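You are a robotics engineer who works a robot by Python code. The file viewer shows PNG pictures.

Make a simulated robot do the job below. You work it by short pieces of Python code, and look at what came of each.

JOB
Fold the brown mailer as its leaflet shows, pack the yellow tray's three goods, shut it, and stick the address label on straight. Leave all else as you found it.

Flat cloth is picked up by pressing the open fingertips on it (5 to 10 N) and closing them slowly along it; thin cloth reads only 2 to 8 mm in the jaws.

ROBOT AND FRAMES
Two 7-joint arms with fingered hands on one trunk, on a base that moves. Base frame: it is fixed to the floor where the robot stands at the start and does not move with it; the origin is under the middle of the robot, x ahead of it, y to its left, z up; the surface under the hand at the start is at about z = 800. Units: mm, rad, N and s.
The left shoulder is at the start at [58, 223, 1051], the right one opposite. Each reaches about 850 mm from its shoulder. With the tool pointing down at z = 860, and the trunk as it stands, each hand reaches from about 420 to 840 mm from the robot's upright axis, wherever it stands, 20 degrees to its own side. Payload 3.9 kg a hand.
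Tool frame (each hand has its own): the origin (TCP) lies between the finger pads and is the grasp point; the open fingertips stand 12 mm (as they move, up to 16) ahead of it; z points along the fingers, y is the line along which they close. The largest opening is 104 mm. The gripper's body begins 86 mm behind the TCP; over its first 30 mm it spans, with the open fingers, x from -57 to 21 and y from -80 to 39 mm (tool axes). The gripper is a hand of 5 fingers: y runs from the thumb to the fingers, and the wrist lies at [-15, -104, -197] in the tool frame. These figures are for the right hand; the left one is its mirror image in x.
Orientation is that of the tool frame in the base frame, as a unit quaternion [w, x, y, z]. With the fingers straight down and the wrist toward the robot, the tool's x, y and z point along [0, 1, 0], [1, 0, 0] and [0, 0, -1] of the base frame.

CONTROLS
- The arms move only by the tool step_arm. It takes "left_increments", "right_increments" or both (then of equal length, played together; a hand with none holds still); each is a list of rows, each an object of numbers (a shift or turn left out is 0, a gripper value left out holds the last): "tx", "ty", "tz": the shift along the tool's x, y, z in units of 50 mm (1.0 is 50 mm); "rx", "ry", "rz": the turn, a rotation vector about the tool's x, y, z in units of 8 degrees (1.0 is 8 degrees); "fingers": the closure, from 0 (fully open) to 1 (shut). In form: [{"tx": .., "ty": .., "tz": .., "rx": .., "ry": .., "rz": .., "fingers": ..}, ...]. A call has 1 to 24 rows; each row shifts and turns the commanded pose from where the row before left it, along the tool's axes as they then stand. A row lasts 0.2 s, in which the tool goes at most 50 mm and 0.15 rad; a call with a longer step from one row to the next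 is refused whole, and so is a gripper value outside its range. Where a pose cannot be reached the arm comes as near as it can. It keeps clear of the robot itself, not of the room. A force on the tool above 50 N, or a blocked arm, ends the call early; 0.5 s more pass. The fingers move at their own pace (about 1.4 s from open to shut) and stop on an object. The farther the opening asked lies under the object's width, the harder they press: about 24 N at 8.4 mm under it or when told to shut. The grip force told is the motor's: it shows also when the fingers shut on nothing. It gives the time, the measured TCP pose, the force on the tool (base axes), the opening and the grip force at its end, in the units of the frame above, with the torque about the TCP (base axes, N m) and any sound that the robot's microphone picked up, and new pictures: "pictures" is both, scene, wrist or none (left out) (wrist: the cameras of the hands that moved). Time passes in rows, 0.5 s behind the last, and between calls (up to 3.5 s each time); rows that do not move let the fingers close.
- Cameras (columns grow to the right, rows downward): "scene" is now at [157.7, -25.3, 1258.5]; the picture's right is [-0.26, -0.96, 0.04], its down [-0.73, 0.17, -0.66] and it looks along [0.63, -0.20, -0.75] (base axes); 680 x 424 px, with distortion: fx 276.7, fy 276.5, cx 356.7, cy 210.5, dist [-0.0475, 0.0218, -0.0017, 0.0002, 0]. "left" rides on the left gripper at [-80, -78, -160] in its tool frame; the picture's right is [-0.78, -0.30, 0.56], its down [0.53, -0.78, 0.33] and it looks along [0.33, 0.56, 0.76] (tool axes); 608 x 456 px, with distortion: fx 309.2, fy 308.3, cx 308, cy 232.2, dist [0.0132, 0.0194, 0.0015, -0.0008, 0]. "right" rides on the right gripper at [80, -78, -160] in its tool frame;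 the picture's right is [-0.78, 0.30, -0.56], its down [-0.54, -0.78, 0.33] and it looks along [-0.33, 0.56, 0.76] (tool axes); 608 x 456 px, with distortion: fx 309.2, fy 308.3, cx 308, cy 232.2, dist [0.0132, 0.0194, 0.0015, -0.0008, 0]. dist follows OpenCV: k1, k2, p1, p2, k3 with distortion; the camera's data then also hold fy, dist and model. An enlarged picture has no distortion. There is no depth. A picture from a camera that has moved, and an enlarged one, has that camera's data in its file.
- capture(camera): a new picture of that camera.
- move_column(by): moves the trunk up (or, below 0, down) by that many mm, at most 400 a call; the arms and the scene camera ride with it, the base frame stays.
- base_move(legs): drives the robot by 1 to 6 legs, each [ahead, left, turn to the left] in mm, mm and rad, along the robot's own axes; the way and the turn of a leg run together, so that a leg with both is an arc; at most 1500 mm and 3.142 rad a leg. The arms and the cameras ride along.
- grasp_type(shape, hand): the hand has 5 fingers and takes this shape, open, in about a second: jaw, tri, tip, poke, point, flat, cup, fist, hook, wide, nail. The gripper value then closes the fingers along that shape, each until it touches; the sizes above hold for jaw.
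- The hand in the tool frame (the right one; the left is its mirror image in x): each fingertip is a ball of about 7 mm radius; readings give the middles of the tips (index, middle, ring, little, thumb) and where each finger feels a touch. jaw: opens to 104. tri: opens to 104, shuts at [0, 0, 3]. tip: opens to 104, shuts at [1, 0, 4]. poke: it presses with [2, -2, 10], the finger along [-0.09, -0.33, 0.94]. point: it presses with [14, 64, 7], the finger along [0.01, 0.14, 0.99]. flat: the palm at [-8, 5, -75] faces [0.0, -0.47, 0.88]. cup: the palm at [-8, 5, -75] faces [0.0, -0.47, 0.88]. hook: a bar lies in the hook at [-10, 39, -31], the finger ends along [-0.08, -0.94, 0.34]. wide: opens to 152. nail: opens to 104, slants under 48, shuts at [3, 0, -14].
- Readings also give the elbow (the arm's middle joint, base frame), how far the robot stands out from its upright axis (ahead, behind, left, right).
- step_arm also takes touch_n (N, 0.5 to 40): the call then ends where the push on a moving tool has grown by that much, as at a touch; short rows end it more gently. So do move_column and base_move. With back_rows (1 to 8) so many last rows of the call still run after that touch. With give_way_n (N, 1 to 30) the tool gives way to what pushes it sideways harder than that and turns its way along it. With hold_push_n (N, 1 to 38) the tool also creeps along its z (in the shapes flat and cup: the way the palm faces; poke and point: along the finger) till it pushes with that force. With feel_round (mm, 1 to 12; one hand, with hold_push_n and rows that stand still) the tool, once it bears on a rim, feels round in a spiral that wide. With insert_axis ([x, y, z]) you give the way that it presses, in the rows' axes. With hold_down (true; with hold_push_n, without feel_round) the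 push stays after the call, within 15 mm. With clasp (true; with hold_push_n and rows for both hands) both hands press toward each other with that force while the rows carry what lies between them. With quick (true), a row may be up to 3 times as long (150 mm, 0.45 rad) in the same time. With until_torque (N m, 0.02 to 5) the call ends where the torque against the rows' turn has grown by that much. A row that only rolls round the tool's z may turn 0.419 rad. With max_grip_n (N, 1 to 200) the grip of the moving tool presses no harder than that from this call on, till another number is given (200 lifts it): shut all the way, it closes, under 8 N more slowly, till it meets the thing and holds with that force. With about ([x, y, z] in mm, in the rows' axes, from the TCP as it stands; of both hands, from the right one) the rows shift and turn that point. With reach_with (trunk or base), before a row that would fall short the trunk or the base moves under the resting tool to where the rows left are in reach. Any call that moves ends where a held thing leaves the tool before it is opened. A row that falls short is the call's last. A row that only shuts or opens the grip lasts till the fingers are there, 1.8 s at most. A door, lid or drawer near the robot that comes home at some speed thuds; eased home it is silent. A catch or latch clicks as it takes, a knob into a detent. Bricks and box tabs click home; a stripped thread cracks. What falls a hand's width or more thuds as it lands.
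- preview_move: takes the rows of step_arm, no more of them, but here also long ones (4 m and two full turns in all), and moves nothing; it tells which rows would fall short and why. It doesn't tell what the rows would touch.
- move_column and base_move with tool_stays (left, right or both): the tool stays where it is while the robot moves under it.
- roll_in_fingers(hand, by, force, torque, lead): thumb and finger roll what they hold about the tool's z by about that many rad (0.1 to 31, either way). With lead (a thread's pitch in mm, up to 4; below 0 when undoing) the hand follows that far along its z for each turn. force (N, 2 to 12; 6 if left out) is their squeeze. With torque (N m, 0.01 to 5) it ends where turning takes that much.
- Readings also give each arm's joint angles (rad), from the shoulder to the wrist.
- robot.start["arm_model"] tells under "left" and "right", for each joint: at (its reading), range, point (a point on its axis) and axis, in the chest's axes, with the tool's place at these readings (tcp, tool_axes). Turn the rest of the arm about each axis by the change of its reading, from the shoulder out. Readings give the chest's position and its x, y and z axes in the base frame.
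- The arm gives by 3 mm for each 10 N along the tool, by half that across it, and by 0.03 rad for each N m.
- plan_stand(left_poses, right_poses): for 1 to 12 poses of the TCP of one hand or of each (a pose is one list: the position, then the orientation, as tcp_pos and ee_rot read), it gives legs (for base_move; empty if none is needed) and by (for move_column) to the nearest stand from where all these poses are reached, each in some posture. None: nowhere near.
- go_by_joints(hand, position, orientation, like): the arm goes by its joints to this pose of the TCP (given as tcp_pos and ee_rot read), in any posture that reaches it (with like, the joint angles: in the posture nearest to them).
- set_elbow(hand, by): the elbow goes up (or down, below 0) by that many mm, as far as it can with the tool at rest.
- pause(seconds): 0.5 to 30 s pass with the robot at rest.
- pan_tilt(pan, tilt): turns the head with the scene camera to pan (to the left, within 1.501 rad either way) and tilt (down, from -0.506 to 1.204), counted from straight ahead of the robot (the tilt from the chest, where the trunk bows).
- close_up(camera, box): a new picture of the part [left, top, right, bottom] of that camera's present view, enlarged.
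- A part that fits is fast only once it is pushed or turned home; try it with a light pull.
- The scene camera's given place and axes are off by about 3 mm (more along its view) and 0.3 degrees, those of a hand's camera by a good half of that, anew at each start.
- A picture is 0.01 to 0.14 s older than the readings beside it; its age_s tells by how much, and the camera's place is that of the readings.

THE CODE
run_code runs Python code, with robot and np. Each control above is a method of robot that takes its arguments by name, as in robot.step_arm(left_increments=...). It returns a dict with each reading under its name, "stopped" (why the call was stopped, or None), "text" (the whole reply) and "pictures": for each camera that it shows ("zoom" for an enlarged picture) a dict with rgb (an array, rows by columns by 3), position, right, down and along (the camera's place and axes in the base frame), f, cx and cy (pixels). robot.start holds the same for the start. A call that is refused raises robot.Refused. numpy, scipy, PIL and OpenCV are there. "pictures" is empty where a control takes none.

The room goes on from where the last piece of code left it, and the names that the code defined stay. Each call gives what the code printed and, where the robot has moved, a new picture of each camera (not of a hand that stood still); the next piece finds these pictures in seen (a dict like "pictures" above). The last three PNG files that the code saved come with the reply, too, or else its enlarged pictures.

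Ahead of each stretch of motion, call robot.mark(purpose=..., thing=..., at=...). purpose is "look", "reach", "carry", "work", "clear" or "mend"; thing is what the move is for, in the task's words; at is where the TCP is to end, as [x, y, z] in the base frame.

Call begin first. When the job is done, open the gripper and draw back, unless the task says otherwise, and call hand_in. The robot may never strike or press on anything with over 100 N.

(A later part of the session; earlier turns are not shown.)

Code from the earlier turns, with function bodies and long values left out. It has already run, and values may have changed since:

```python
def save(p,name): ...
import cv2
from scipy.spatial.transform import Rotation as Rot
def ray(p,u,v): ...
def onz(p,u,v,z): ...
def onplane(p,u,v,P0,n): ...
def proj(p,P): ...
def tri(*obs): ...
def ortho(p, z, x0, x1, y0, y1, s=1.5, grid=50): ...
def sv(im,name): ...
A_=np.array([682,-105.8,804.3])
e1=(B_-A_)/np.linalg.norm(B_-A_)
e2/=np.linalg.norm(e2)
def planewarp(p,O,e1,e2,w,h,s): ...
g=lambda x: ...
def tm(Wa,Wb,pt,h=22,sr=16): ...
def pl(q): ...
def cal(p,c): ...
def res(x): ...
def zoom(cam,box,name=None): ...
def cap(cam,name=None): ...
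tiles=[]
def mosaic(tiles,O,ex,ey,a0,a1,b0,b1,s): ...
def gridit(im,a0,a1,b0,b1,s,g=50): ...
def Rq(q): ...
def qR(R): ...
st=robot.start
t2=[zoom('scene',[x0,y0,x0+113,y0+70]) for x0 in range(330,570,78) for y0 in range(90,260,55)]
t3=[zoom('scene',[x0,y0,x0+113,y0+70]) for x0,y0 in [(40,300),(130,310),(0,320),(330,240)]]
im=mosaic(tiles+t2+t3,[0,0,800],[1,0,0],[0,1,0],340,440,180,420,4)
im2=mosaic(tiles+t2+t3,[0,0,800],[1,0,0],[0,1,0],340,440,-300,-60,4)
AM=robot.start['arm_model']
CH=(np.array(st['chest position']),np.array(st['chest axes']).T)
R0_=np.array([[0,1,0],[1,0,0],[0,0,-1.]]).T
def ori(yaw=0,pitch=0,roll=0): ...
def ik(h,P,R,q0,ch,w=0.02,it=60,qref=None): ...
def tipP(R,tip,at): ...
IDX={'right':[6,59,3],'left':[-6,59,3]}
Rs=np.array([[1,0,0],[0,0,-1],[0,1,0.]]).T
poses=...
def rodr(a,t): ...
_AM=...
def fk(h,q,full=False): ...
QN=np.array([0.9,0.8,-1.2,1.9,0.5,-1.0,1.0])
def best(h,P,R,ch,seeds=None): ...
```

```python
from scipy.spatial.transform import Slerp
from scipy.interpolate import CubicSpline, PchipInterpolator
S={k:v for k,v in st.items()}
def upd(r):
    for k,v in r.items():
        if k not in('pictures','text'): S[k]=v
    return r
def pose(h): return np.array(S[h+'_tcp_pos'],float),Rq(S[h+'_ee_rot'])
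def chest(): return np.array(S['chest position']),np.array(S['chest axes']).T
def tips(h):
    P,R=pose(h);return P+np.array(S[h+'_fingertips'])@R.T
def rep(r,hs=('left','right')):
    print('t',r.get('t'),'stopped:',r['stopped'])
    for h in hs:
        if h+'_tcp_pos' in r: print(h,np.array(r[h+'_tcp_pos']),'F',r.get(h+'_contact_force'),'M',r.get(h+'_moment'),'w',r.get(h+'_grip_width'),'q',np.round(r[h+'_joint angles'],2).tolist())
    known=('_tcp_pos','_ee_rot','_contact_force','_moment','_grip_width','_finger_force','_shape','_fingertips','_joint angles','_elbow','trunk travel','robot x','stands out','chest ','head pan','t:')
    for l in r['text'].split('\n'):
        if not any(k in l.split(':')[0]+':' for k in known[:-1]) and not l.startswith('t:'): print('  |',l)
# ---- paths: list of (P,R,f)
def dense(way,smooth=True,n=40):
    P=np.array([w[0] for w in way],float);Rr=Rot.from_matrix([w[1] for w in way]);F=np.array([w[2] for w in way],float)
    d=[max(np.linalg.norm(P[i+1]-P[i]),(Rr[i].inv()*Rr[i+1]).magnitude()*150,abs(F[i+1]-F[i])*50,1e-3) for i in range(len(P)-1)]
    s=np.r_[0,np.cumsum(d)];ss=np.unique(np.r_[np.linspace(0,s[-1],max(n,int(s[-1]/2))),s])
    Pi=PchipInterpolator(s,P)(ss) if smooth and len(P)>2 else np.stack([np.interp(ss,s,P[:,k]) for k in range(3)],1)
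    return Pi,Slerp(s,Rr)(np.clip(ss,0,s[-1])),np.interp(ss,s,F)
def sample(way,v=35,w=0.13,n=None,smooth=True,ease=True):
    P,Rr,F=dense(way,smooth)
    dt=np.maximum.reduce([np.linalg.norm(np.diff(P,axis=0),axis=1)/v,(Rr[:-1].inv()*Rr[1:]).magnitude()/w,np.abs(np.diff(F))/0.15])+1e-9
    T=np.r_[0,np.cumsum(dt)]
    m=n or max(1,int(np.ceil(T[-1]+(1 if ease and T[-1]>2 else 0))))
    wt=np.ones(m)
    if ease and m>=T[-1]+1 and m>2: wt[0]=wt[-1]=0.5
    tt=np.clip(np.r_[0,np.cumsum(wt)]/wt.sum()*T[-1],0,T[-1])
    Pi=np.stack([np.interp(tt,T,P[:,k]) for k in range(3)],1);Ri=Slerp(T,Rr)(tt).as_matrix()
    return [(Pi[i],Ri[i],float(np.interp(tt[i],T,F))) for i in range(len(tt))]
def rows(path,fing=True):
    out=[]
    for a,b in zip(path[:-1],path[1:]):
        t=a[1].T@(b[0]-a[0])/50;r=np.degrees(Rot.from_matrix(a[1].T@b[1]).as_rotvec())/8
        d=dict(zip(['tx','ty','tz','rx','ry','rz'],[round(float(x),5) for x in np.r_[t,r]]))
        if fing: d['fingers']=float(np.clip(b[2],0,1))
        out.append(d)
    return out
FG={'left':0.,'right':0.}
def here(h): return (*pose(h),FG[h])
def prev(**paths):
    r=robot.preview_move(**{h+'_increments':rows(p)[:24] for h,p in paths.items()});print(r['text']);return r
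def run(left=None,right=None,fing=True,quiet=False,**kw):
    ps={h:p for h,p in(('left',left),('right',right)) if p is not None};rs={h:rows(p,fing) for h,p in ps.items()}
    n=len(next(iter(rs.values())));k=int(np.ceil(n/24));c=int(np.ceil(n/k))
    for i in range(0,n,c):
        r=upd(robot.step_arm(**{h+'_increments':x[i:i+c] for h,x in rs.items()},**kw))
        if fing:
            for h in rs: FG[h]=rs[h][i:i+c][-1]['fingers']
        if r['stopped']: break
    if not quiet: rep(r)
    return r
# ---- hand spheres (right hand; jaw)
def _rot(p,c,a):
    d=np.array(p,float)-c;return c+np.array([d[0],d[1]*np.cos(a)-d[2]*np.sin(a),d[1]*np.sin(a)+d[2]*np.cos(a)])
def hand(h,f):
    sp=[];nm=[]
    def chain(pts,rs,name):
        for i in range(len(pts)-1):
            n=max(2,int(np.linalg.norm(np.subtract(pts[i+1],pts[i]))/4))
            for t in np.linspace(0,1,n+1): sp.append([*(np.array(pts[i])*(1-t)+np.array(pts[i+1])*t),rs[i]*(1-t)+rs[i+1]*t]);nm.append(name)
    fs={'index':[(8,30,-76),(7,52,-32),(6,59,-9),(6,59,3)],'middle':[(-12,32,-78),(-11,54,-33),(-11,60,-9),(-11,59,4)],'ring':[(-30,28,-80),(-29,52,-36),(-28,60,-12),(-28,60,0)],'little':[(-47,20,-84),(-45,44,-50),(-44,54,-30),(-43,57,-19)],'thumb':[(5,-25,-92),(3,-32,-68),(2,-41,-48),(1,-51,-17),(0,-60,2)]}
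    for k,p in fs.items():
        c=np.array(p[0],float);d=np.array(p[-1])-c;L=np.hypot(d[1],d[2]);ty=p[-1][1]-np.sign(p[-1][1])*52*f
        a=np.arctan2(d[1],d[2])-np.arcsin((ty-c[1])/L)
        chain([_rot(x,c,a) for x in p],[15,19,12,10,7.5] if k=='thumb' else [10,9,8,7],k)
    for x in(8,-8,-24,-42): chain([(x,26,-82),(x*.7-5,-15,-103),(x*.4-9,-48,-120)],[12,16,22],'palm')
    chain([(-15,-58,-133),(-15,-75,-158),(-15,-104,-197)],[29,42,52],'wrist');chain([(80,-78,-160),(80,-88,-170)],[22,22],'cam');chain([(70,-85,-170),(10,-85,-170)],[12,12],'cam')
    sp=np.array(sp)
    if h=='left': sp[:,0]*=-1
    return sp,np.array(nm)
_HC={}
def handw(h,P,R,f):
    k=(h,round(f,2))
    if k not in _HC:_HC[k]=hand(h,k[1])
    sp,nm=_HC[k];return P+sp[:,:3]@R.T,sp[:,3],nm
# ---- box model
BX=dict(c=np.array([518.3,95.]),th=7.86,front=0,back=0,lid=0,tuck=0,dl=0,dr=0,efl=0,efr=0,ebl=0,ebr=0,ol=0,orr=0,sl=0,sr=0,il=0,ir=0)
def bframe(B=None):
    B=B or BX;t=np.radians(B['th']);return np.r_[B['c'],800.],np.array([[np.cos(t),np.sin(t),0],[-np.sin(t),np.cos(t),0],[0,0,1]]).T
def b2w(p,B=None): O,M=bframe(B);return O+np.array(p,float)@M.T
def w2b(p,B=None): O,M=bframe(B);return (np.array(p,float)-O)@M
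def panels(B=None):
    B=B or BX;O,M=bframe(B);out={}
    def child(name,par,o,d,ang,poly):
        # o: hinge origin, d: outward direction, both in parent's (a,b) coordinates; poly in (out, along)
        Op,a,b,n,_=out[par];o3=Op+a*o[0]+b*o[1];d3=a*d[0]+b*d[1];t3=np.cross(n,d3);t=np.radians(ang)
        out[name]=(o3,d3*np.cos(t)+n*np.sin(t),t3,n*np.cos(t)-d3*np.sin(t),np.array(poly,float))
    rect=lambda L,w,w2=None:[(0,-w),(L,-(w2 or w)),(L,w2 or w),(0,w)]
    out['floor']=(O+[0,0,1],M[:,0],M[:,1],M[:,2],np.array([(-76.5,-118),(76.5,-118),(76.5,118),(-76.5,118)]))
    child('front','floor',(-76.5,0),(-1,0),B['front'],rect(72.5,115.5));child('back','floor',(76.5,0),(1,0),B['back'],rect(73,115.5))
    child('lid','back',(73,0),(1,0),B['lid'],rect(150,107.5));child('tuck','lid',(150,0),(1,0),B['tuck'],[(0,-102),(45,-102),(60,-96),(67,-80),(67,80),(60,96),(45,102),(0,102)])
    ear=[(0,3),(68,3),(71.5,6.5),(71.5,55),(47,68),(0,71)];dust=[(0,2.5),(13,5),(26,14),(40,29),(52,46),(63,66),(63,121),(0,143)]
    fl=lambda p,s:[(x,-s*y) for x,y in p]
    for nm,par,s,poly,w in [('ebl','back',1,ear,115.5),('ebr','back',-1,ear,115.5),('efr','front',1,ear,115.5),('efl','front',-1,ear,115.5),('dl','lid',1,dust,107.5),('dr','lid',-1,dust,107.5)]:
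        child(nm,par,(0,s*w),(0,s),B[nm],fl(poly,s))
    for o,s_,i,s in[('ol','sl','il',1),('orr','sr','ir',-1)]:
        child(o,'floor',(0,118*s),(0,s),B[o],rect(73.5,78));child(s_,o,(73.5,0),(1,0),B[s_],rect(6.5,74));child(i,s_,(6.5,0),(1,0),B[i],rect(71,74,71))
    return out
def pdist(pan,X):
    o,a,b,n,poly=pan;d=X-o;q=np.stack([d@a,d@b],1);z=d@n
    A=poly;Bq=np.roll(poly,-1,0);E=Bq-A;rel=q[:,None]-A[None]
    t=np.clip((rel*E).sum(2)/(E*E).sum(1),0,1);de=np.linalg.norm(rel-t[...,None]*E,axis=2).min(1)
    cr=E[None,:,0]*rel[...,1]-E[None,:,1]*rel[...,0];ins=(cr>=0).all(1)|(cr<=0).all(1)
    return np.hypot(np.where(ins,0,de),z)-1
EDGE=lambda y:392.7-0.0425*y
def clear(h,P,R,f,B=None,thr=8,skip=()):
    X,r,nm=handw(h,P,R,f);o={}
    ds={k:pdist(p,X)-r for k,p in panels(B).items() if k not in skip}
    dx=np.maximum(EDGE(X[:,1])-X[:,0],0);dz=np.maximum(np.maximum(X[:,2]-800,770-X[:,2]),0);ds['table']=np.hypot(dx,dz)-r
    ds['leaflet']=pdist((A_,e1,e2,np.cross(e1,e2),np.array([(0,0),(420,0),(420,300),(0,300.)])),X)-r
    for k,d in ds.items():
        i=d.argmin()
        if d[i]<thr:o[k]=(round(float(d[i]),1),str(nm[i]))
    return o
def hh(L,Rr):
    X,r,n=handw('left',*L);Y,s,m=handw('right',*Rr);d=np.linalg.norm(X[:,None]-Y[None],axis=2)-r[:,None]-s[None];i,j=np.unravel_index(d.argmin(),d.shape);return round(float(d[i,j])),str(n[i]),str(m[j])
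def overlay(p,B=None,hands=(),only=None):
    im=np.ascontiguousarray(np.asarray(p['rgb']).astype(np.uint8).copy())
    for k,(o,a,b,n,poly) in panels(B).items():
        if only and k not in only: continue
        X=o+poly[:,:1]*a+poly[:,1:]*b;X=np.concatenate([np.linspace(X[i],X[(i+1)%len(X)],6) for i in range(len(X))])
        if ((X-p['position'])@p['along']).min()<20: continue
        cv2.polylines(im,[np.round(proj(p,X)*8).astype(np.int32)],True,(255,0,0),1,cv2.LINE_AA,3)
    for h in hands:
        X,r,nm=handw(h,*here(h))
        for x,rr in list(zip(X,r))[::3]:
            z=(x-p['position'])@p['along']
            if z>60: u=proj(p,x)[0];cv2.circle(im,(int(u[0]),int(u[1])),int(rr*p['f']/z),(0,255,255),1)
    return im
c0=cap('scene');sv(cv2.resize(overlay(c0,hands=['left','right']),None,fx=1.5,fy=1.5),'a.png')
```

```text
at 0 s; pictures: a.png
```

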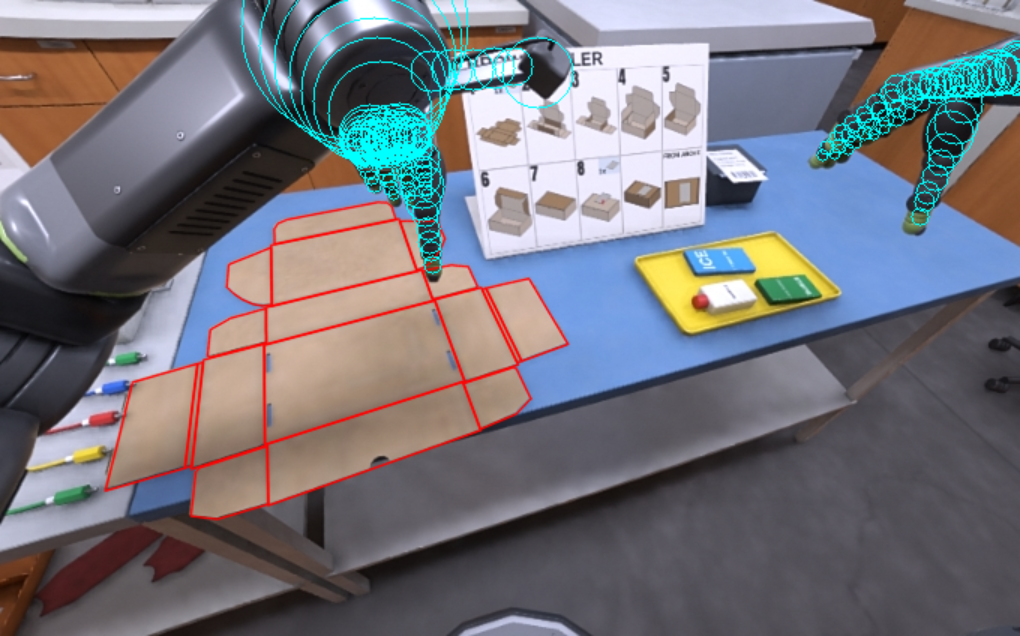

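```python
robot.mark(purpose='reach',thing='brown mailer',at=[445,35,1004])
r=upd(robot.move_column(by=130,tool_stays='both'));rep(r)
r=upd(robot.base_move(legs=[[-60,55,0]]));rep(r)
r=upd(robot.pan_tilt(pan=-0.05,tilt=0.80));rep(r)
print(S['chest position'],S['chest axes'],S['robot x, y, heading'],S['trunk travel left (down, up)'])
```

```text
t 2.7 stopped: None
left [ 503.5  -20.  1004.3] F [0.5, -0.8, 0.0] M [-0.02, 0.0, 0.0] w 103.4 q [1.35, 0.23, -1.22, 1.72, 0.72, -1.73, 1.26]
right [ 414.1 -439.3 1057.2] F [0.5, 1.0, -0.7] M [0.01, -0.02, 0.0] w 103.5 q [0.39, 1.7, -0.22, 1.99, 1.48, -1.05, 0.45]
t 4.5 stopped: None
left [ 443.1   35.  1004. ] F [0.1, 0.2, -0.6] M [0.01, 0.01, 0.0] w 103.7 q [1.35, 0.23, -1.22, 1.72, 0.72, -1.73, 1.26]
right [ 356.2 -384.7 1056.7] F [0.2, -0.6, 0.2] M [0.01, 0.02, 0.02] w 104.1 q [0.39, 1.7, -0.22, 1.99, 1.48, -1.05, 0.44]
t 5.6 stopped: None
left [ 443.1   35.5 1004.3] F [-0.3, -0.3, -0.1] M [-0.01, 0.0, 0.03] w 103.7 q [1.35, 0.23, -1.22, 1.72, 0.72, -1.73, 1.26]
right [ 356.3 -383.8 1057.7] F [-0.5, -0.4, 0.1] M [-0.01, 0.02, 0.01] w 104.1 q [0.39, 1.7, -0.22, 1.99, 1.48, -1.06, 0.45]
[-79.2, 52.5, 1187.4] [[0.9995, 0.0023, -0.031], [-0.0022, 1.0, 0.0021], [0.031, -0.002, 0.9995]] [-58.5, 59.7, -0.002] [-302.0, 89.0]
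at 6 s; pictures: scene, right, left
```

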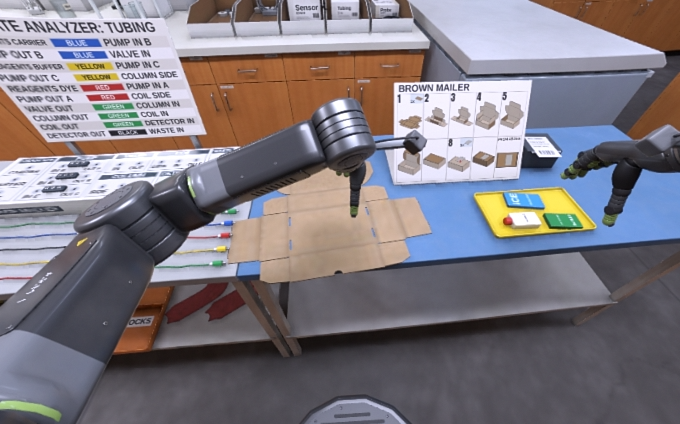

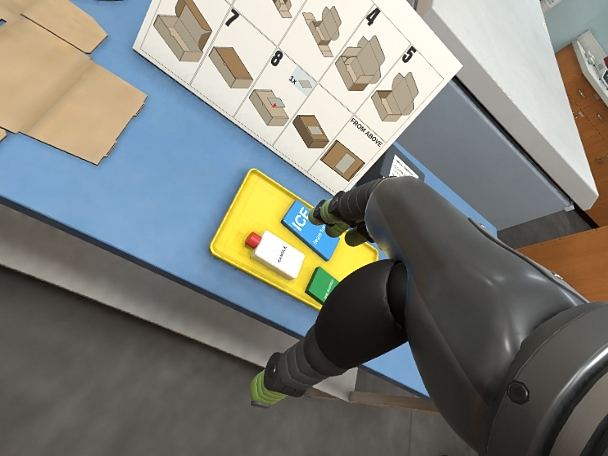

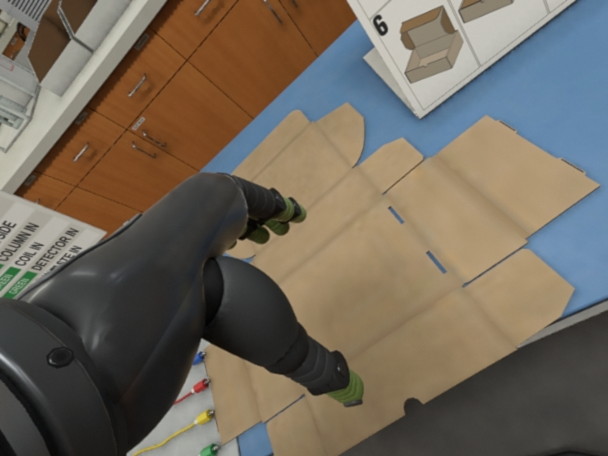

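```python
def boxzoom(cam,pts,m=15,name=None):
    c=cap(cam);uv=proj(c,pts);h,w=c['rgb'].shape[:2]
    b=[max(0,uv[:,0].min()-m),max(0,uv[:,1].min()-m),min(w,uv[:,0].max()+m),min(h,uv[:,1].max()+m)]
    return zoom(cam,b,name)
z=boxzoom('scene',b2w([[-150,275,0],[-150,-275,0],[160,275,0],[160,-275,0]]),5);sv(overlay(z),'a.png')
z=cap('left');sv(overlay(z),'b.png')
BT=dict(BX,c=np.array([426.,70]),th=2.43)
fL=0.45
RL=ori(2.43-15);PL1=b2w([16,25,17],BT)
for a in(110,120,130): print(a,clear('left',PL1,RL,fL,dict(BT,front=a),thr=12))
ch=chest()
for nm,(h,R,P) in poses.items():
    q,ep,er,mg,el=best(h,P,R,ch);print(f'{nm:7s} err {ep:5.1f} {er:4.1f} margin {mg:4.2f}',q.round(1).tolist(),el.round())
```

```text
110 {'floor': (-0.3, 'middle'), 'table': (1.7, 'middle')}
120 {'floor': (-0.3, 'middle'), 'table': (1.7, 'middle')}
130 {'floor': (-0.3, 'middle'), 'front': (3.5, 'thumb'), 'table': (1.7, 'middle')}
Lstart  err   0.0  0.0 margin 0.77 [1.1, 0.4, -1.3, 1.3, 0.7, -1.0, 0.8] [ 233.  378. 1037.]
Lhold   err   0.0  0.0 margin 0.82 [1.0, 0.5, -1.3, 1.7, 0.5, -1.2, 0.9] [ 207.  405. 1013.]
Lsee    err   0.0  0.0 margin 0.69 [0.9, 0.5, -1.3, 1.8, 0.4, -1.3, 1.1] [ 198.  406. 1002.]
fw0     err   0.0  0.0 margin 0.60 [0.2, 0.9, -1.4, 1.9, -1.5, -0.7, 2.1] [   6. -404.  963.]
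fw1     err   0.0  0.0 margin 0.51 [0.0, 0.7, -0.8, 2.0, -1.0, -0.3, 1.6] [ -32. -376.  933.]
fw0b    err   0.0  0.0 margin 0.65 [-0.0, 0.8, -0.7, 1.9, -0.5, 0.2, 1.0] [ -41. -398.  953.]
scoopS  err  18.4  0.6 margin 0.30 [1.1, 0.2, -0.6, 0.3, 1.6, -1.4, 1.4] [ 257. -211. 1055.]
scoopF  err  52.8  3.0 margin 0.37 [1.2, 0.2, -1.0, 0.4, 1.9, -1.3, -1.7] [ 257. -226. 1060.]
bw1     err   0.0  0.0 margin 0.65 [0.9, 0.9, -1.3, 1.9, 0.7, -0.4, 1.5] [ 132. -413. 1053.]
ear0    err   0.0  0.0 margin 0.19 [0.5, 1.2, -1.2, 2.3, 0.3, -0.7, 1.6] [  30. -469. 1075.]
side0   err   0.0  0.0 margin 0.64 [0.0, 0.8, -1.0, 1.9, -1.3, -0.8, 2.0] [ -34. -395.  950.]
side1   err   0.0  0.0 margin 0.24 [0.3, 0.8, -1.1, 2.3, -0.8, -1.1, 1.5] [  38. -401.  969.]
side2   err   0.0  0.0 margin 0.92 [1.1, 0.7, -1.3, 1.4, 1.8, -1.1, -1.1] [ 195. -361. 1065.]
at 6 s; pictures: a.png, b.png
```

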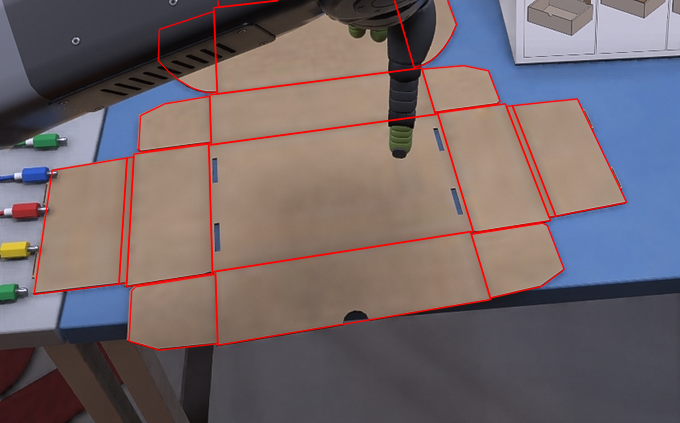

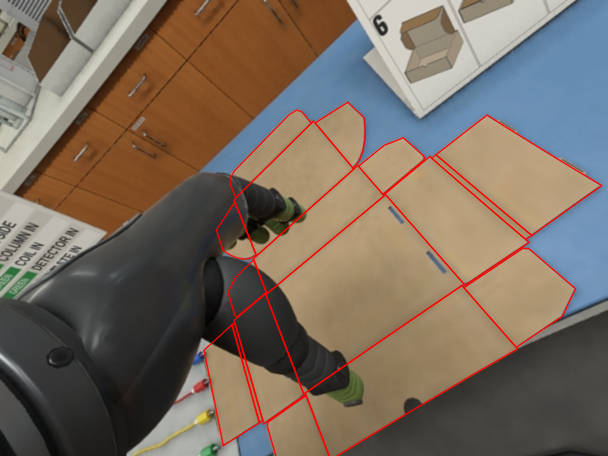

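```python
def contact(h,R,f,B,pan,a,b,tip,gap=0.0,side=-1,parts=None):
    """place the hand so that 'tip' is over (a,b) of the panel and the hand just touches it from the given side"""
    o,ea,eb,n,poly=panels(B)[pan];base=o+ea*a+eb*b;d=60.
    for _ in range(40):
        P=base+n*side*d-R@np.array(tip,float);X,r,nm=handw(h,P,R,f)
        m=np.isin(nm,parts) if parts else np.ones(len(nm),bool)
        dd=(pdist(panels(B)[pan],X)-r)[m];e=dd.min()-gap
        if abs(e)<0.05:break
        d-=e*0.9
    return P,str(nm[m][dd.argmin()]),d
MID={'right':[-11,59,4],'left':[11,59,4]}
def fwpath(B,angs,yaw=25,pitch=48):
    out=[]
    for a in angs:
        R=ori(B['th']+yaw,pitch);P,who,d=contact('right',R,0,dict(B,front=a),'front',55,45,MID['right'])
        out.append((P,R,0.));print(a,who,round(d,1),w2b(P+R@MID['right'],B),clear('right',P,R,0,dict(B,front=a)),hh((PL1,RL,fL),out[-1]))
    return out
fw=fwpath(BT,[0,20,45,70,90,110,120])
Pp=fw[0][0]+[-5,0,-12];Rp=fw[0][1]
wait=(Pp+[-20,-90,60],ori(30,35),0.)
pR=sample([here('right'),wait,(Pp+[-35,-25,0],Rp,0.),(Pp,Rp,0.)]+fw,v=60,w=0.25,n=22)
r=prev(right=pR)
```

```text
0 little 30.6 [-131.5  -45.   -29.6] {'front': (0.0, 'little')} (127, 'thumb', 'index')
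20 little 22.8 [-136.   -45.    -1.6] {'front': (0.0, 'little')} (126, 'thumb', 'index')
45 little 15.6 [-126.4  -45.    28.8] {'front': (0.0, 'little')} (117, 'thumb', 'index')
70 ring 14.0 [-108.5  -45.    47.9] {'front': (0.0, 'ring')} (94, 'cam', 'middle')
90 ring 13.1 [-89.6 -45.   56. ] {'front': (0.0, 'ring')} (79, 'cam', 'middle')
110 ring 11.7 [-68.7 -45.   56.7] {'front': (0.0, 'ring')} (67, 'thumb', 'index')
120 ring 10.8 [-58.3 -45.   54. ] {'front': (0.0, 'ring')} (60, 'thumb', 'index')
every row is in reach
right fingertips at the last pose, as now bent (base frame): [[360.0, 38.0, 855.0], [369.0, 23.0, 855.0], [374.0, 7.0, 858.0], [367.0, -14.0, 869.0], [293.0, -4.0, 769.0]]
at 6 s; pictures: scene
```

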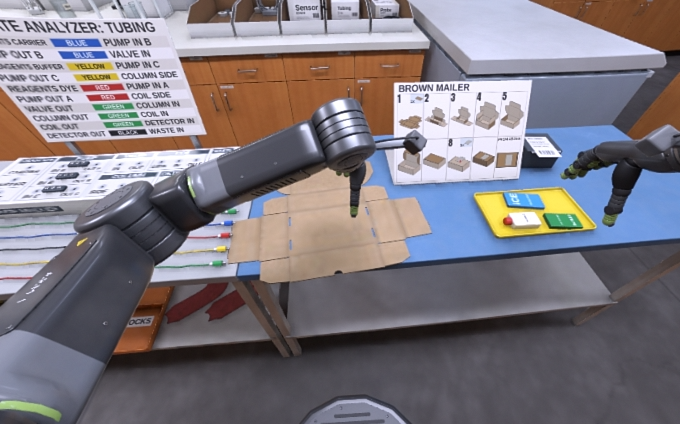

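```python
RL0=ori(BX['th']-15,-1.5);PL0=b2w([16,25,26])
pL=[here('left'),(PL0+[-8,-8,55],RL0,fL),(PL0,RL0,fL)]
wait=(np.array([255.,-130,865]),ori(17,35),0.)
n=12
robot.mark(purpose='reach',thing='brown mailer',at=list(PL0))
a=sample(pL,n=n);b=sample([here('right'),wait],n=n)
print(max(np.linalg.norm(b[i+1][0]-b[i][0]) for i in range(n)))
r=run(left=a,right=b)
print(S['left_fingertips'],tips('left'))
```

```text
30.398105095358158
t 8.5 stopped: None
left [511.4 104.9 913.9] F [-0.5, 0.2, 0.0] M [0.0, -0.02, 0.0] w 70.6 q [1.21, 0.39, -1.24, 1.54, 0.69, -1.36, 0.98]
right [ 302.3 -243.3  948.8] F [0.4, 0.6, -0.1] M [-0.03, 0.04, -0.01] w 104.1 q [0.61, 1.71, -1.06, 2.51, 0.16, -0.66, 1.46]
  | right hand out of reach, approached as far as the arm can: row 7 (row 7: joint 4 at its end (1 is at the shoulder); short by 11.0 mm and 0.017 rad)
  | left joints allow a turn about the tool's z of: [1.92, -1.745]
  | right joints allow a turn about the tool's z of: [0.0, -4.887]
[[-5.6, 40.8, 3.8], [11.0, 40.4, 4.5], [26.8, 42.5, -0.1], [43.1, 42.7, -13.1], [0.3, -42.0, 2.9]] [[551.4  95.4 909.3]
 [552.6 111.9 908.7]
 [556.3 127.4 913.2]
 [558.3 143.6 926.2]
 [469.6 109.3 911.8]]
at 8 s; pictures: scene, right, left
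```

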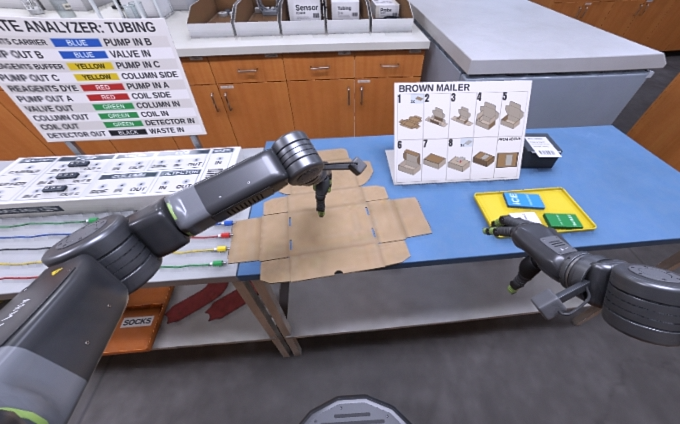

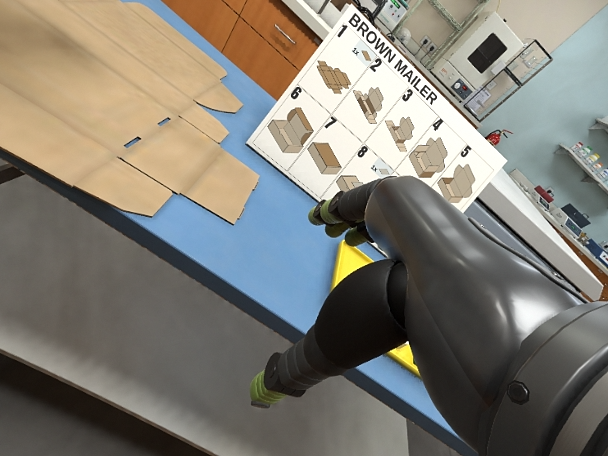

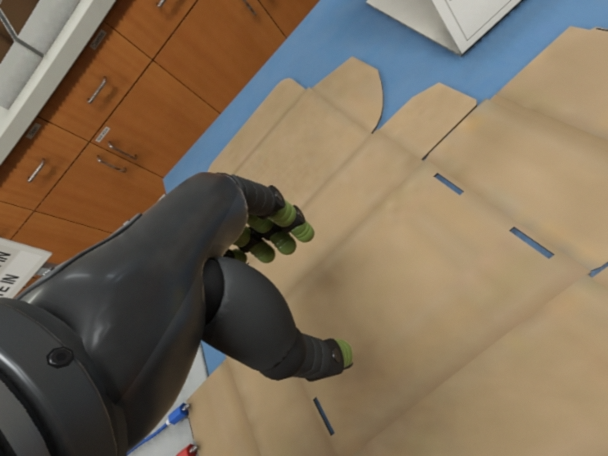

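```python
def chk(h,path,verbose=False):
    q=np.array(S[h+'_joint angles']);ch=chest();worst=(9,None);bad=[]
    for i,(P,R,f) in enumerate(path):
        q,ep,er,mg,el=ik(h,P,R,q,ch,it=16)
        if mg<worst[0]:worst=(round(mg,2),i,q.round(2).tolist())
        if ep>2 or er>1:bad.append((i,round(ep),round(er,1)))
        if verbose:print(i,q.round(2).tolist(),el.round())
    print(h,'margin',worst,'bad',bad,'end',q.round(2).tolist())
    return not bad
def sweep(h,path,B=None,thr=6,skip=()):
    o={}
    for i,p in enumerate(path):
        for k,v in clear(h,*p,B,thr,skip).items():
            if k not in o or v[0]<o[k][0]:o[k]=(*v,i)
    print(h,'near',o);return o
FG['left']=0.32
RL0=ori(BX['th']-15,1.0);PL0=b2w([16,25,20])
wait=(np.array([240.,-110,800]),ori(17,45),0.)
n=8
a=sample([here('left'),(PL0+[0,0,25],RL0,fL),(PL0,RL0,fL)],n=n);b=sample([here('right'),(np.array([285.,-205,875]),ori(14,28),0.),wait],n=n)
chk('left',a);chk('right',b);sweep('right',b,thr=40)
r=prev(left=a,right=b)
```

```text
left margin (np.float64(0.65), 0, [1.22, 0.38, -1.26, 1.52, 0.69, -1.35, 0.98]) bad [] end [1.1, 0.38, -1.33, 1.37, 0.58, -1.09, 0.96]
right margin (np.float64(0.02), 0, [0.61, 1.71, -1.06, 2.5, 0.16, -0.64, 1.46]) bad [] end [0.16, 1.07, -1.44, 2.16, -1.38, -1.07, 2.01]
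right near {}
every row is in reach
left fingertips at the last pose, as now bent (base frame): [[571.0, 111.0, 818.0], [573.0, 128.0, 818.0], [576.0, 144.0, 822.0], [579.0, 159.0, 835.0], [490.0, 127.0, 818.0]]
right fingertips at the last pose, as now bent (base frame): [[278.0, -90.0, 840.0], [284.0, -106.0, 840.0], [287.0, -123.0, 843.0], [277.0, -141.0, 855.0], [200.0, -120.0, 758.0]]
at 8 s; pictures: scene
```

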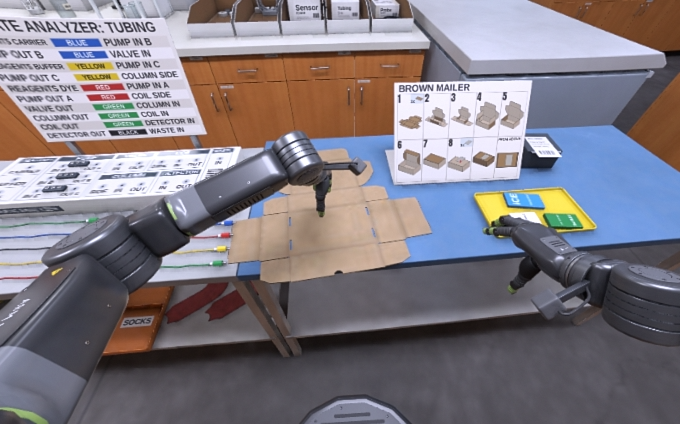

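```python
wait=(np.array([215.,-75,755]),ori(17,48),0.)
n=9
a=sample([here('left'),(PL0+[0,0,25],RL0,fL),(PL0,RL0,fL)],n=n);b=sample([here('right'),(np.array([280.,-195,865]),ori(14,28),0.),wait],n=n)
chk('right',b)
t=prev(left=a,right=b)['text']
if t.startswith('every row'):
    r=run(left=a,right=b)
    print(S['left_fingertips'],tips('left'))
    P,R,f=here('left')
    r=run(left=sample([(P,R,f),(P+[0,0,-14],R,f)],n=7,ease=False),touch_n=5)
    print(tips('left'))
```

```text
right margin (np.float64(0.02), 1, [0.6, 1.68, -1.14, 2.49, -0.01, -0.66, 1.55]) bad [] end [0.07, 0.89, -1.45, 1.97, -1.55, -1.14, 2.06]
every row is in reach
left fingertips at the last pose, as now bent (base frame): [[571.0, 111.0, 818.0], [574.0, 128.0, 818.0], [576.0, 144.0, 822.0], [579.0, 159.0, 835.0], [490.0, 127.0, 818.0]]
right fingertips at the last pose, as now bent (base frame): [[251.0, -56.0, 797.0], [258.0, -72.0, 798.0], [260.0, -89.0, 800.0], [249.0, -108.0, 812.0], [178.0, -85.0, 711.0]]
t 10.7 stopped: None
left [531.2 119.9 822.7] F [0.5, 0.0, -0.7] M [0.05, 0.04, 0.0] w 57.9 q [1.08, 0.38, -1.3, 1.37, 0.57, -1.1, 0.95]
right [214.  -72.7 757.5] F [0.3, -0.2, 0.9] M [-0.05, 0.0, 0.03] w 104.1 q [0.13, 0.89, -1.53, 1.98, -1.52, -1.19, 2.04]
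  | left joints allow a turn about the tool's z of: [1.571, -1.571]
  | right joints allow a turn about the tool's z of: [3.142, -1.396]
[[-5.5, 35.7, 3.7], [11.0, 36.3, 4.2], [26.8, 36.2, -0.5], [41.9, 34.9, -9.9], [0.1, -36.5, 3.3]] [[566.  110.2 819.6]
 [568.6 126.5 819. ]
 [570.3 142.2 823.7]
 [570.7 157.4 833. ]
 [495.  124.3 818.8]]
t 12.6 stopped: stopped in row 7 (left hand): the force on the tool changed by as much as was asked; the commanded pose now lies on the row's line, as far along as the tool got
left [532.3 120.8 816.2] F [-0.8, 0.3, 1.4] M [0.01, 0.05, -0.01] w 57.1 q [1.07, 0.37, -1.3, 1.36, 0.56, -1.09, 0.95]
right [214.1 -72.9 757.9] F [-0.2, -0.1, 0.0] M [0.04, -0.01, -0.03] w 104.1 q [0.13, 0.89, -1.53, 1.99, -1.52, -1.18, 2.03]
  | left_touch: [-, -, -, -, [-5.0, -39.4, 12.3]]
  | left joints allow a turn about the tool's z of: [1.571, -1.571]
  | stopped in row 7 (left hand): the force on the tool changed by as much as was asked; the commanded pose now lies on the row's line, as far along as the tool got
[[567.1 111.1 813. ]
 [569.7 127.4 812.4]
 [571.4 143.1 817.1]
 [571.8 158.3 826.4]
 [496.1 125.2 812.4]]
at 13 s; pictures: scene, right, left
```

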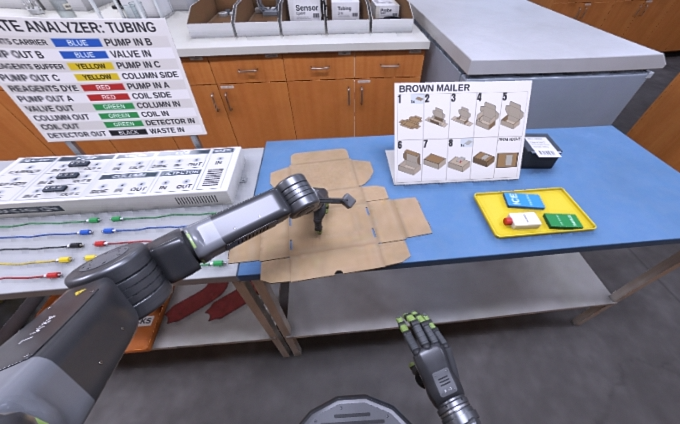

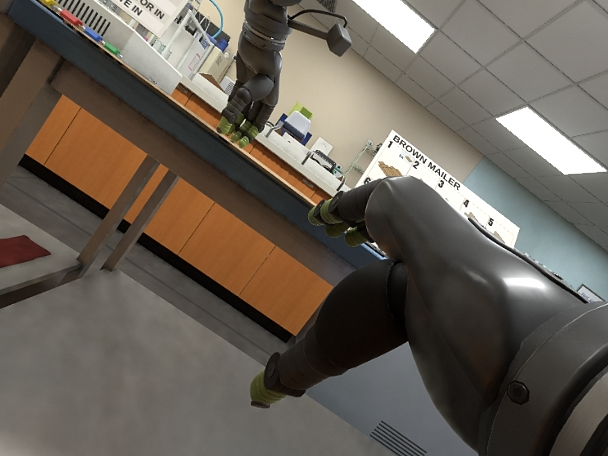

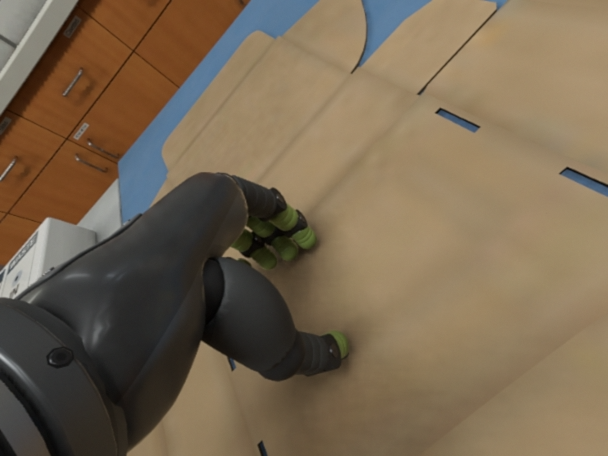

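```python
def carry_pose(P,R,B0,B1):
    O0,M0=bframe(B0);O1,M1=bframe(B1);M=M1@M0.T;return O1+M@(P-O0),M@R
P,R,f=here('left')
robot.mark(purpose='work',thing='brown mailer',at=list(carry_pose(P,R,BX,BT)[0]))
R2=ori(BX['th']-15,0.0)
r=run(left=sample([(P,R,f),(P+[0,0,-1.0],R2,f)],n=3,ease=False),fing=False,hold_push_n=8)
print(tips('left'))
```

```text
t 13.5 stopped: None
left [532.  120.3 815.9] F [0.2, 0.6, 8.3] M [0.07, 0.28, -0.04] w 57.0 q [1.08, 0.37, -1.3, 1.35, 0.57, -1.09, 0.93]
right [213.7 -73.1 757.9] F [-0.2, -0.7, 0.0] M [0.03, -0.03, -0.04] w 104.1 q [0.13, 0.89, -1.53, 1.99, -1.52, -1.18, 2.03]
  | left_touch: [-, [6.6, 35.7, 12.0], -, -, [-2.9, -41.3, 11.7]]
  | left joints allow a turn about the tool's z of: [1.571, -1.571]
[[565.7 110.7 811.3]
 [569.4 126.5 811.9]
 [571.3 142.2 816.6]
 [571.9 157.4 826. ]
 [496.2 125.2 812.8]]
at 14 s; pictures: scene
```

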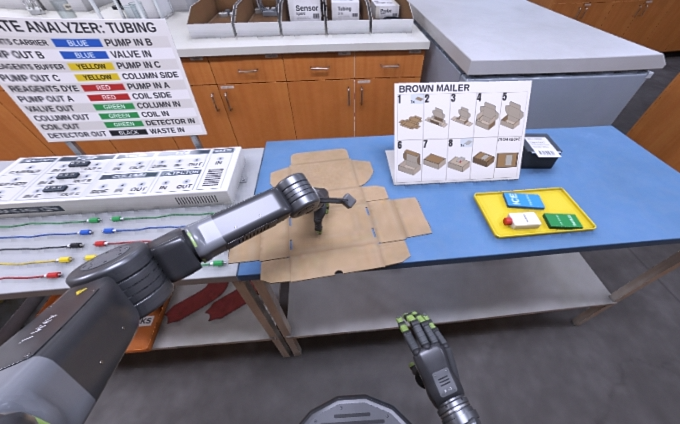

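```python
P,R,f=here('left')
way=[(P,R,f)]+[(*carry_pose(P,R,BX,B),f) for B in [dict(c=np.array([509,77.]),th=7.0),dict(c=np.array([475,70.]),th=4.8),BT]]
pa=sample(way,v=10,w=0.03);print(len(pa));chk('left',pa)
r=run(left=pa,fing=False,hold_push_n=7)
z=boxzoom('scene',b2w([[-150,275,0],[-150,-275,0],[370,275,0],[370,-275,0]],BT),5);sv(overlay(z,BT),'a.png')
```

```text
13
left margin (np.float64(0.74), 3, [1.07, 0.34, -1.3, 1.36, 0.55, -1.12, 0.95]) bad [] end [1.0, 0.45, -1.33, 1.7, 0.48, -1.23, 1.04]
t 16.5 stopped: None
left [441.6  94.8 815.5] F [1.1, 0.6, 7.3] M [-0.04, 0.07, 0.01] w 53.1 q [0.98, 0.45, -1.32, 1.7, 0.47, -1.23, 1.04]
right [212.7 -72.  758.9] F [1.4, -0.1, -0.1] M [0.02, 0.01, 0.0] w 104.1 q [0.13, 0.89, -1.53, 1.99, -1.52, -1.18, 2.03]
  | left_touch: [[-10.4, 35.6, 12.3], [10.7, 33.4, 11.4], -, -, [-3.2, -35.6, 10.5]]
  | left joints allow a turn about the tool's z of: [2.443, -2.443]
at 16 s; pictures: scene, left, a.png
```

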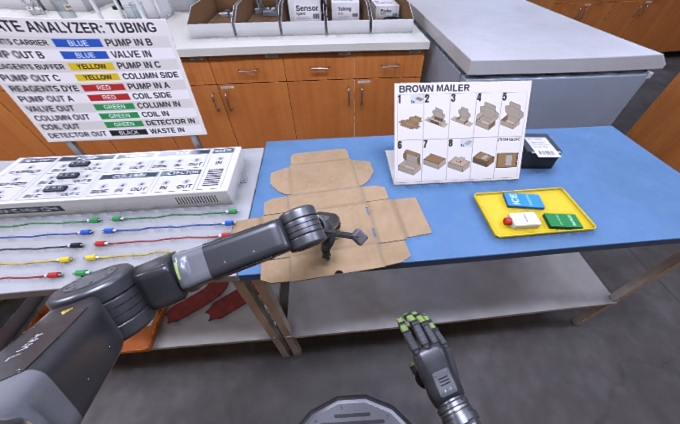

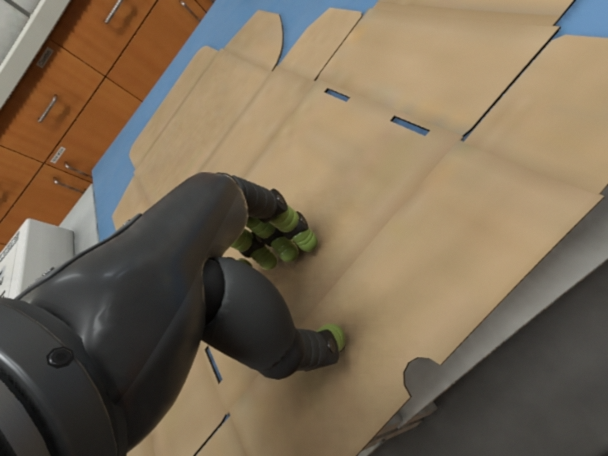

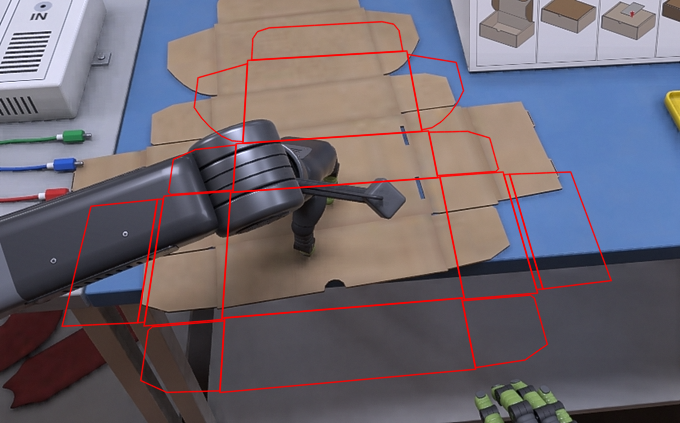

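```python
z=boxzoom('scene',b2w([[-150,275,0],[-150,-275,0],[370,275,0],[370,-275,0]]),5);sv(overlay(z),'a.png')
z=cap('left');sv(overlay(z,hands=['left']),'b.png')
z=boxzoom('right',b2w([[-150,200,0],[-150,-200,0],[0,0,100]]),15,'c.png')
print(r['text'])
```

```text
t: 16.5
left_tcp_pos: [441.6, 94.8, 815.5]
left_ee_rot: [0.001, 0.78, 0.626, 0.002]
left_contact_force: [1.1, 0.6, 7.3]
left_moment: [-0.04, 0.07, 0.01]
left_grip_width: 53.1
left_finger_force: 0.0
left_shape: jaw
left_fingertips: [[-5.7, 32.9, 3.2], [11.4, 35.9, 3.2], [26.8, 36.2, -0.5], [41.9, 34.9, -9.9], [1.5, -33.7, 2.0]]
left_touch: [[-10.4, 35.6, 12.3], [10.7, 33.4, 11.4], -, -, [-3.2, -35.6, 10.5]]
left_joint angles: [0.979, 0.45, -1.318, 1.698, 0.468, -1.232, 1.038]
left_elbow: [208.9, 404.0, 1014.8]
right_tcp_pos: [212.7, -72.0, 758.9]
right_ee_rot: [0.243, 0.544, 0.734, 0.326]
right_contact_force: [1.4, -0.1, -0.1]
right_moment: [0.02, 0.01, 0.0]
right_grip_width: 104.1
right_finger_force: 0.0
right_shape: jaw
right_fingertips: [[5.9, 58.4, 2.8], [-11.1, 59.0, 3.9], [-28.0, 59.1, -0.4], [-42.9, 57.2, -19.8], [0.2, -59.1, 2.3]]
right_joint angles: [0.131, 0.89, -1.527, 1.988, -1.518, -1.185, 2.033]
right_elbow: [-15.3, -408.8, 965.0]
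left joints allow a turn about the tool's z of: [2.443, -2.443]
trunk travel left (down, up): [-302.0, 89.0]
robot x, y, heading: [-58.6, 59.8, -0.002]
stands out: [572.0, 367.0, 416.0, 531.0]
chest position: [-81.1, 53.5, 1187.0]
chest axes: [[0.9996, 0.0022, -0.0296], [-0.0022, 1.0, 0.0007], [0.0296, -0.0007, 0.9996]]
head pan, tilt: [-0.049, 0.801]
at 16 s; pictures: a.png, b.png, c.png
```

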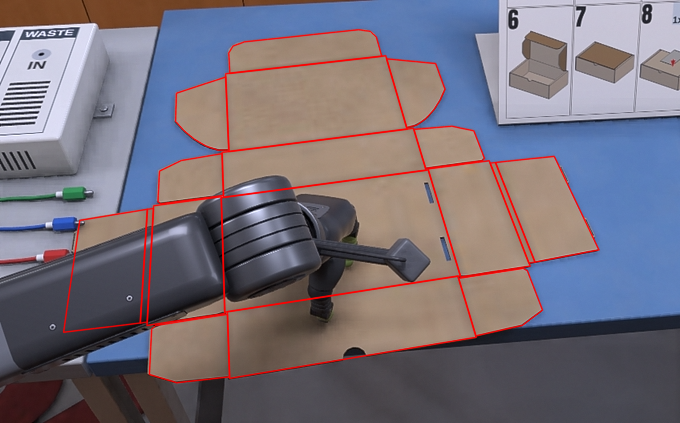

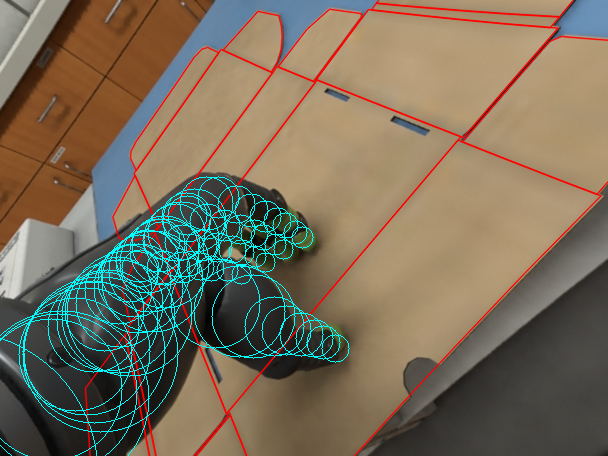

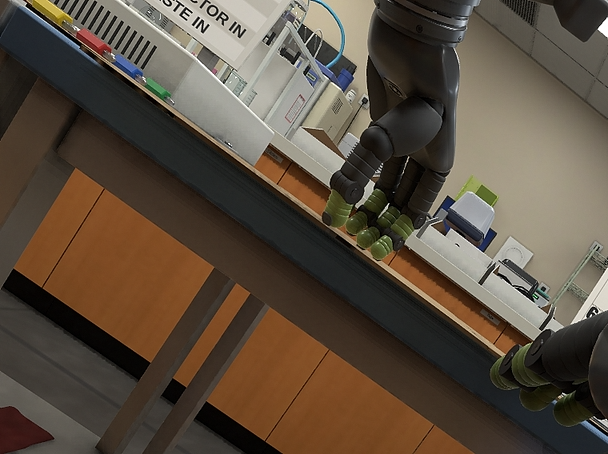

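```python
RL0=ori(BX['th']-45,0.8);PL0=b2w([12,15,20])
robot.mark(purpose='mend',thing='brown mailer',at=list(PL0))
P,R,f=here('left');FG['left']=0.45
pa=sample([(P,R,0.45),(P+[8,2,12],R,0.4),(PL0+[-5,0,8],RL0,0.),(PL0,RL0,0.)],v=25,w=0.12);print(len(pa));chk('left',pa)
r=run(left=pa)
P,R,f=here('left');print(tips('left'))
r=run(left=sample([(P,R,f),(P+[0,0,-4],R,f)],n=3,ease=False),fing=False,hold_push_n=7)
print(tips('left'),S['left_fingertips'])
```

```text
7
left margin (np.float64(0.76), 1, [1.0, 0.45, -1.31, 1.69, 0.5, -1.24, 1.02]) bad [] end [1.12, 0.42, -1.32, 1.27, 1.01, -0.84, 0.22]
t 18.2 stopped: None
left [528.5 112.3 815.3] F [-0.2, 1.0, 1.0] M [0.02, 0.01, 0.02] w 102.1 q [1.11, 0.42, -1.32, 1.27, 0.99, -0.83, 0.22]
right [213.6 -73.4 759.5] F [0.4, 0.2, -0.5] M [-0.02, 0.01, -0.01] w 104.1 q [0.13, 0.89, -1.53, 1.99, -1.52, -1.18, 2.03]
  | left joints allow a turn about the tool's z of: [1.047, -2.094]
[[571.8  72.4 813.6]
 [582.2  85.1 812.8]
 [592.4  97.2 816.4]
 [598.6 111.8 835.4]
 [481.6 148.2 812.4]]
t 19.0 stopped: None
left [529.8 110.5 812.5] F [-1.4, 0.6, 8.9] M [-0.17, -0.25, 0.03] w 101.5 q [1.1, 0.42, -1.32, 1.27, 0.98, -0.82, 0.23]
right [212.3 -72.4 757.9] F [0.1, 0.0, -0.8] M [0.01, 0.0, 0.0] w 104.1 q [0.13, 0.89, -1.53, 1.99, -1.52, -1.18, 2.03]
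  | left_touch: [-, [8.3, 60.9, 11.2], -, -, [-0.2, -60.7, 8.1]]
  | left joints allow a turn about the tool's z of: [1.047, -2.094]
[[573.3  70.8 811.5]
 [582.1  83.4 809.8]
 [593.8  95.6 814.4]
 [600.4 110.  833.2]
 [482.  146.5 808.8]] [[-5.4, 58.6, 2.5], [10.0, 57.9, 4.3], [26.8, 60.0, -0.1], [42.4, 57.1, -18.8], [-0.2, -59.9, 2.1]]
at 19 s; pictures: scene, left
```

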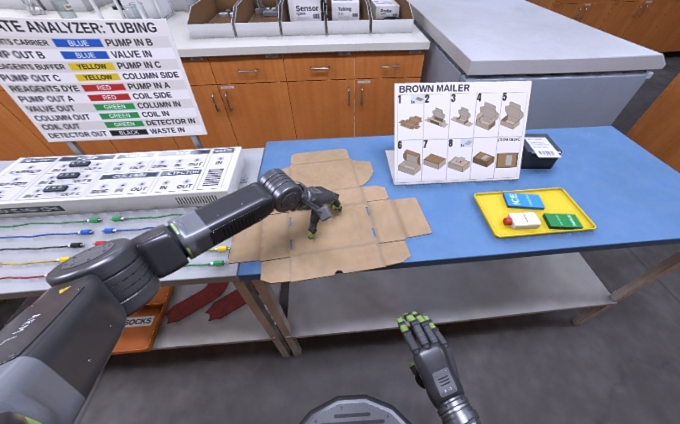

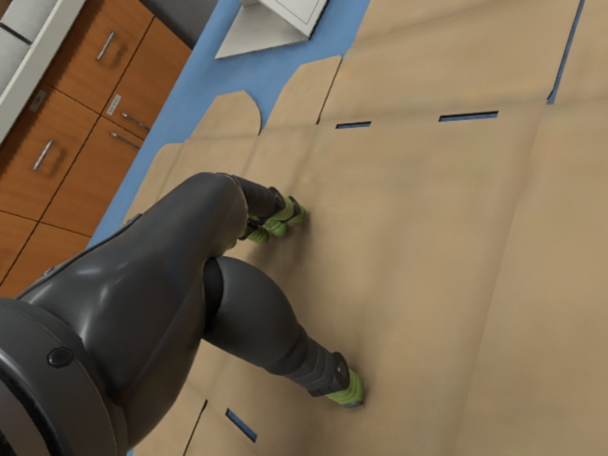

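```python
P,R,f=here('left');Pg,Rg=P,R;B00=dict(BX)
B1=dict(BX,c=np.array([505,75.]),th=6.8)
robot.mark(purpose='work',thing='brown mailer',at=list(carry_pose(P,R,BX,BT)[0]))
pa=sample([(P,R,f),(*carry_pose(P,R,BX,B1),f)],n=4,ease=False)
r=run(left=pa,fing=False,hold_push_n=7)
z=boxzoom('scene',b2w([[-150,275,0],[-150,-275,0],[370,275,0],[370,-275,0]]),5);sv(overlay(z,B1),'a.png')
```

```text
t 20.4 stopped: None
left [518.1  90.6 813.4] F [1.7, 3.4, 7.7] M [-0.1, -0.25, 0.05] w 101.8 q [1.1, 0.4, -1.32, 1.31, 0.94, -0.84, 0.27]
right [213.9 -72.7 757.7] F [0.7, -0.3, -0.4] M [-0.01, -0.01, 0.01] w 104.1 q [0.13, 0.89, -1.53, 1.99, -1.52, -1.18, 2.03]
  | left_touch: [-, [9.1, 64.8, 11.2], -, -, [0.5, -60.0, 7.2]]
  | left joints allow a turn about the tool's z of: [1.047, -2.094]
at 20 s; pictures: scene, left, a.png
```

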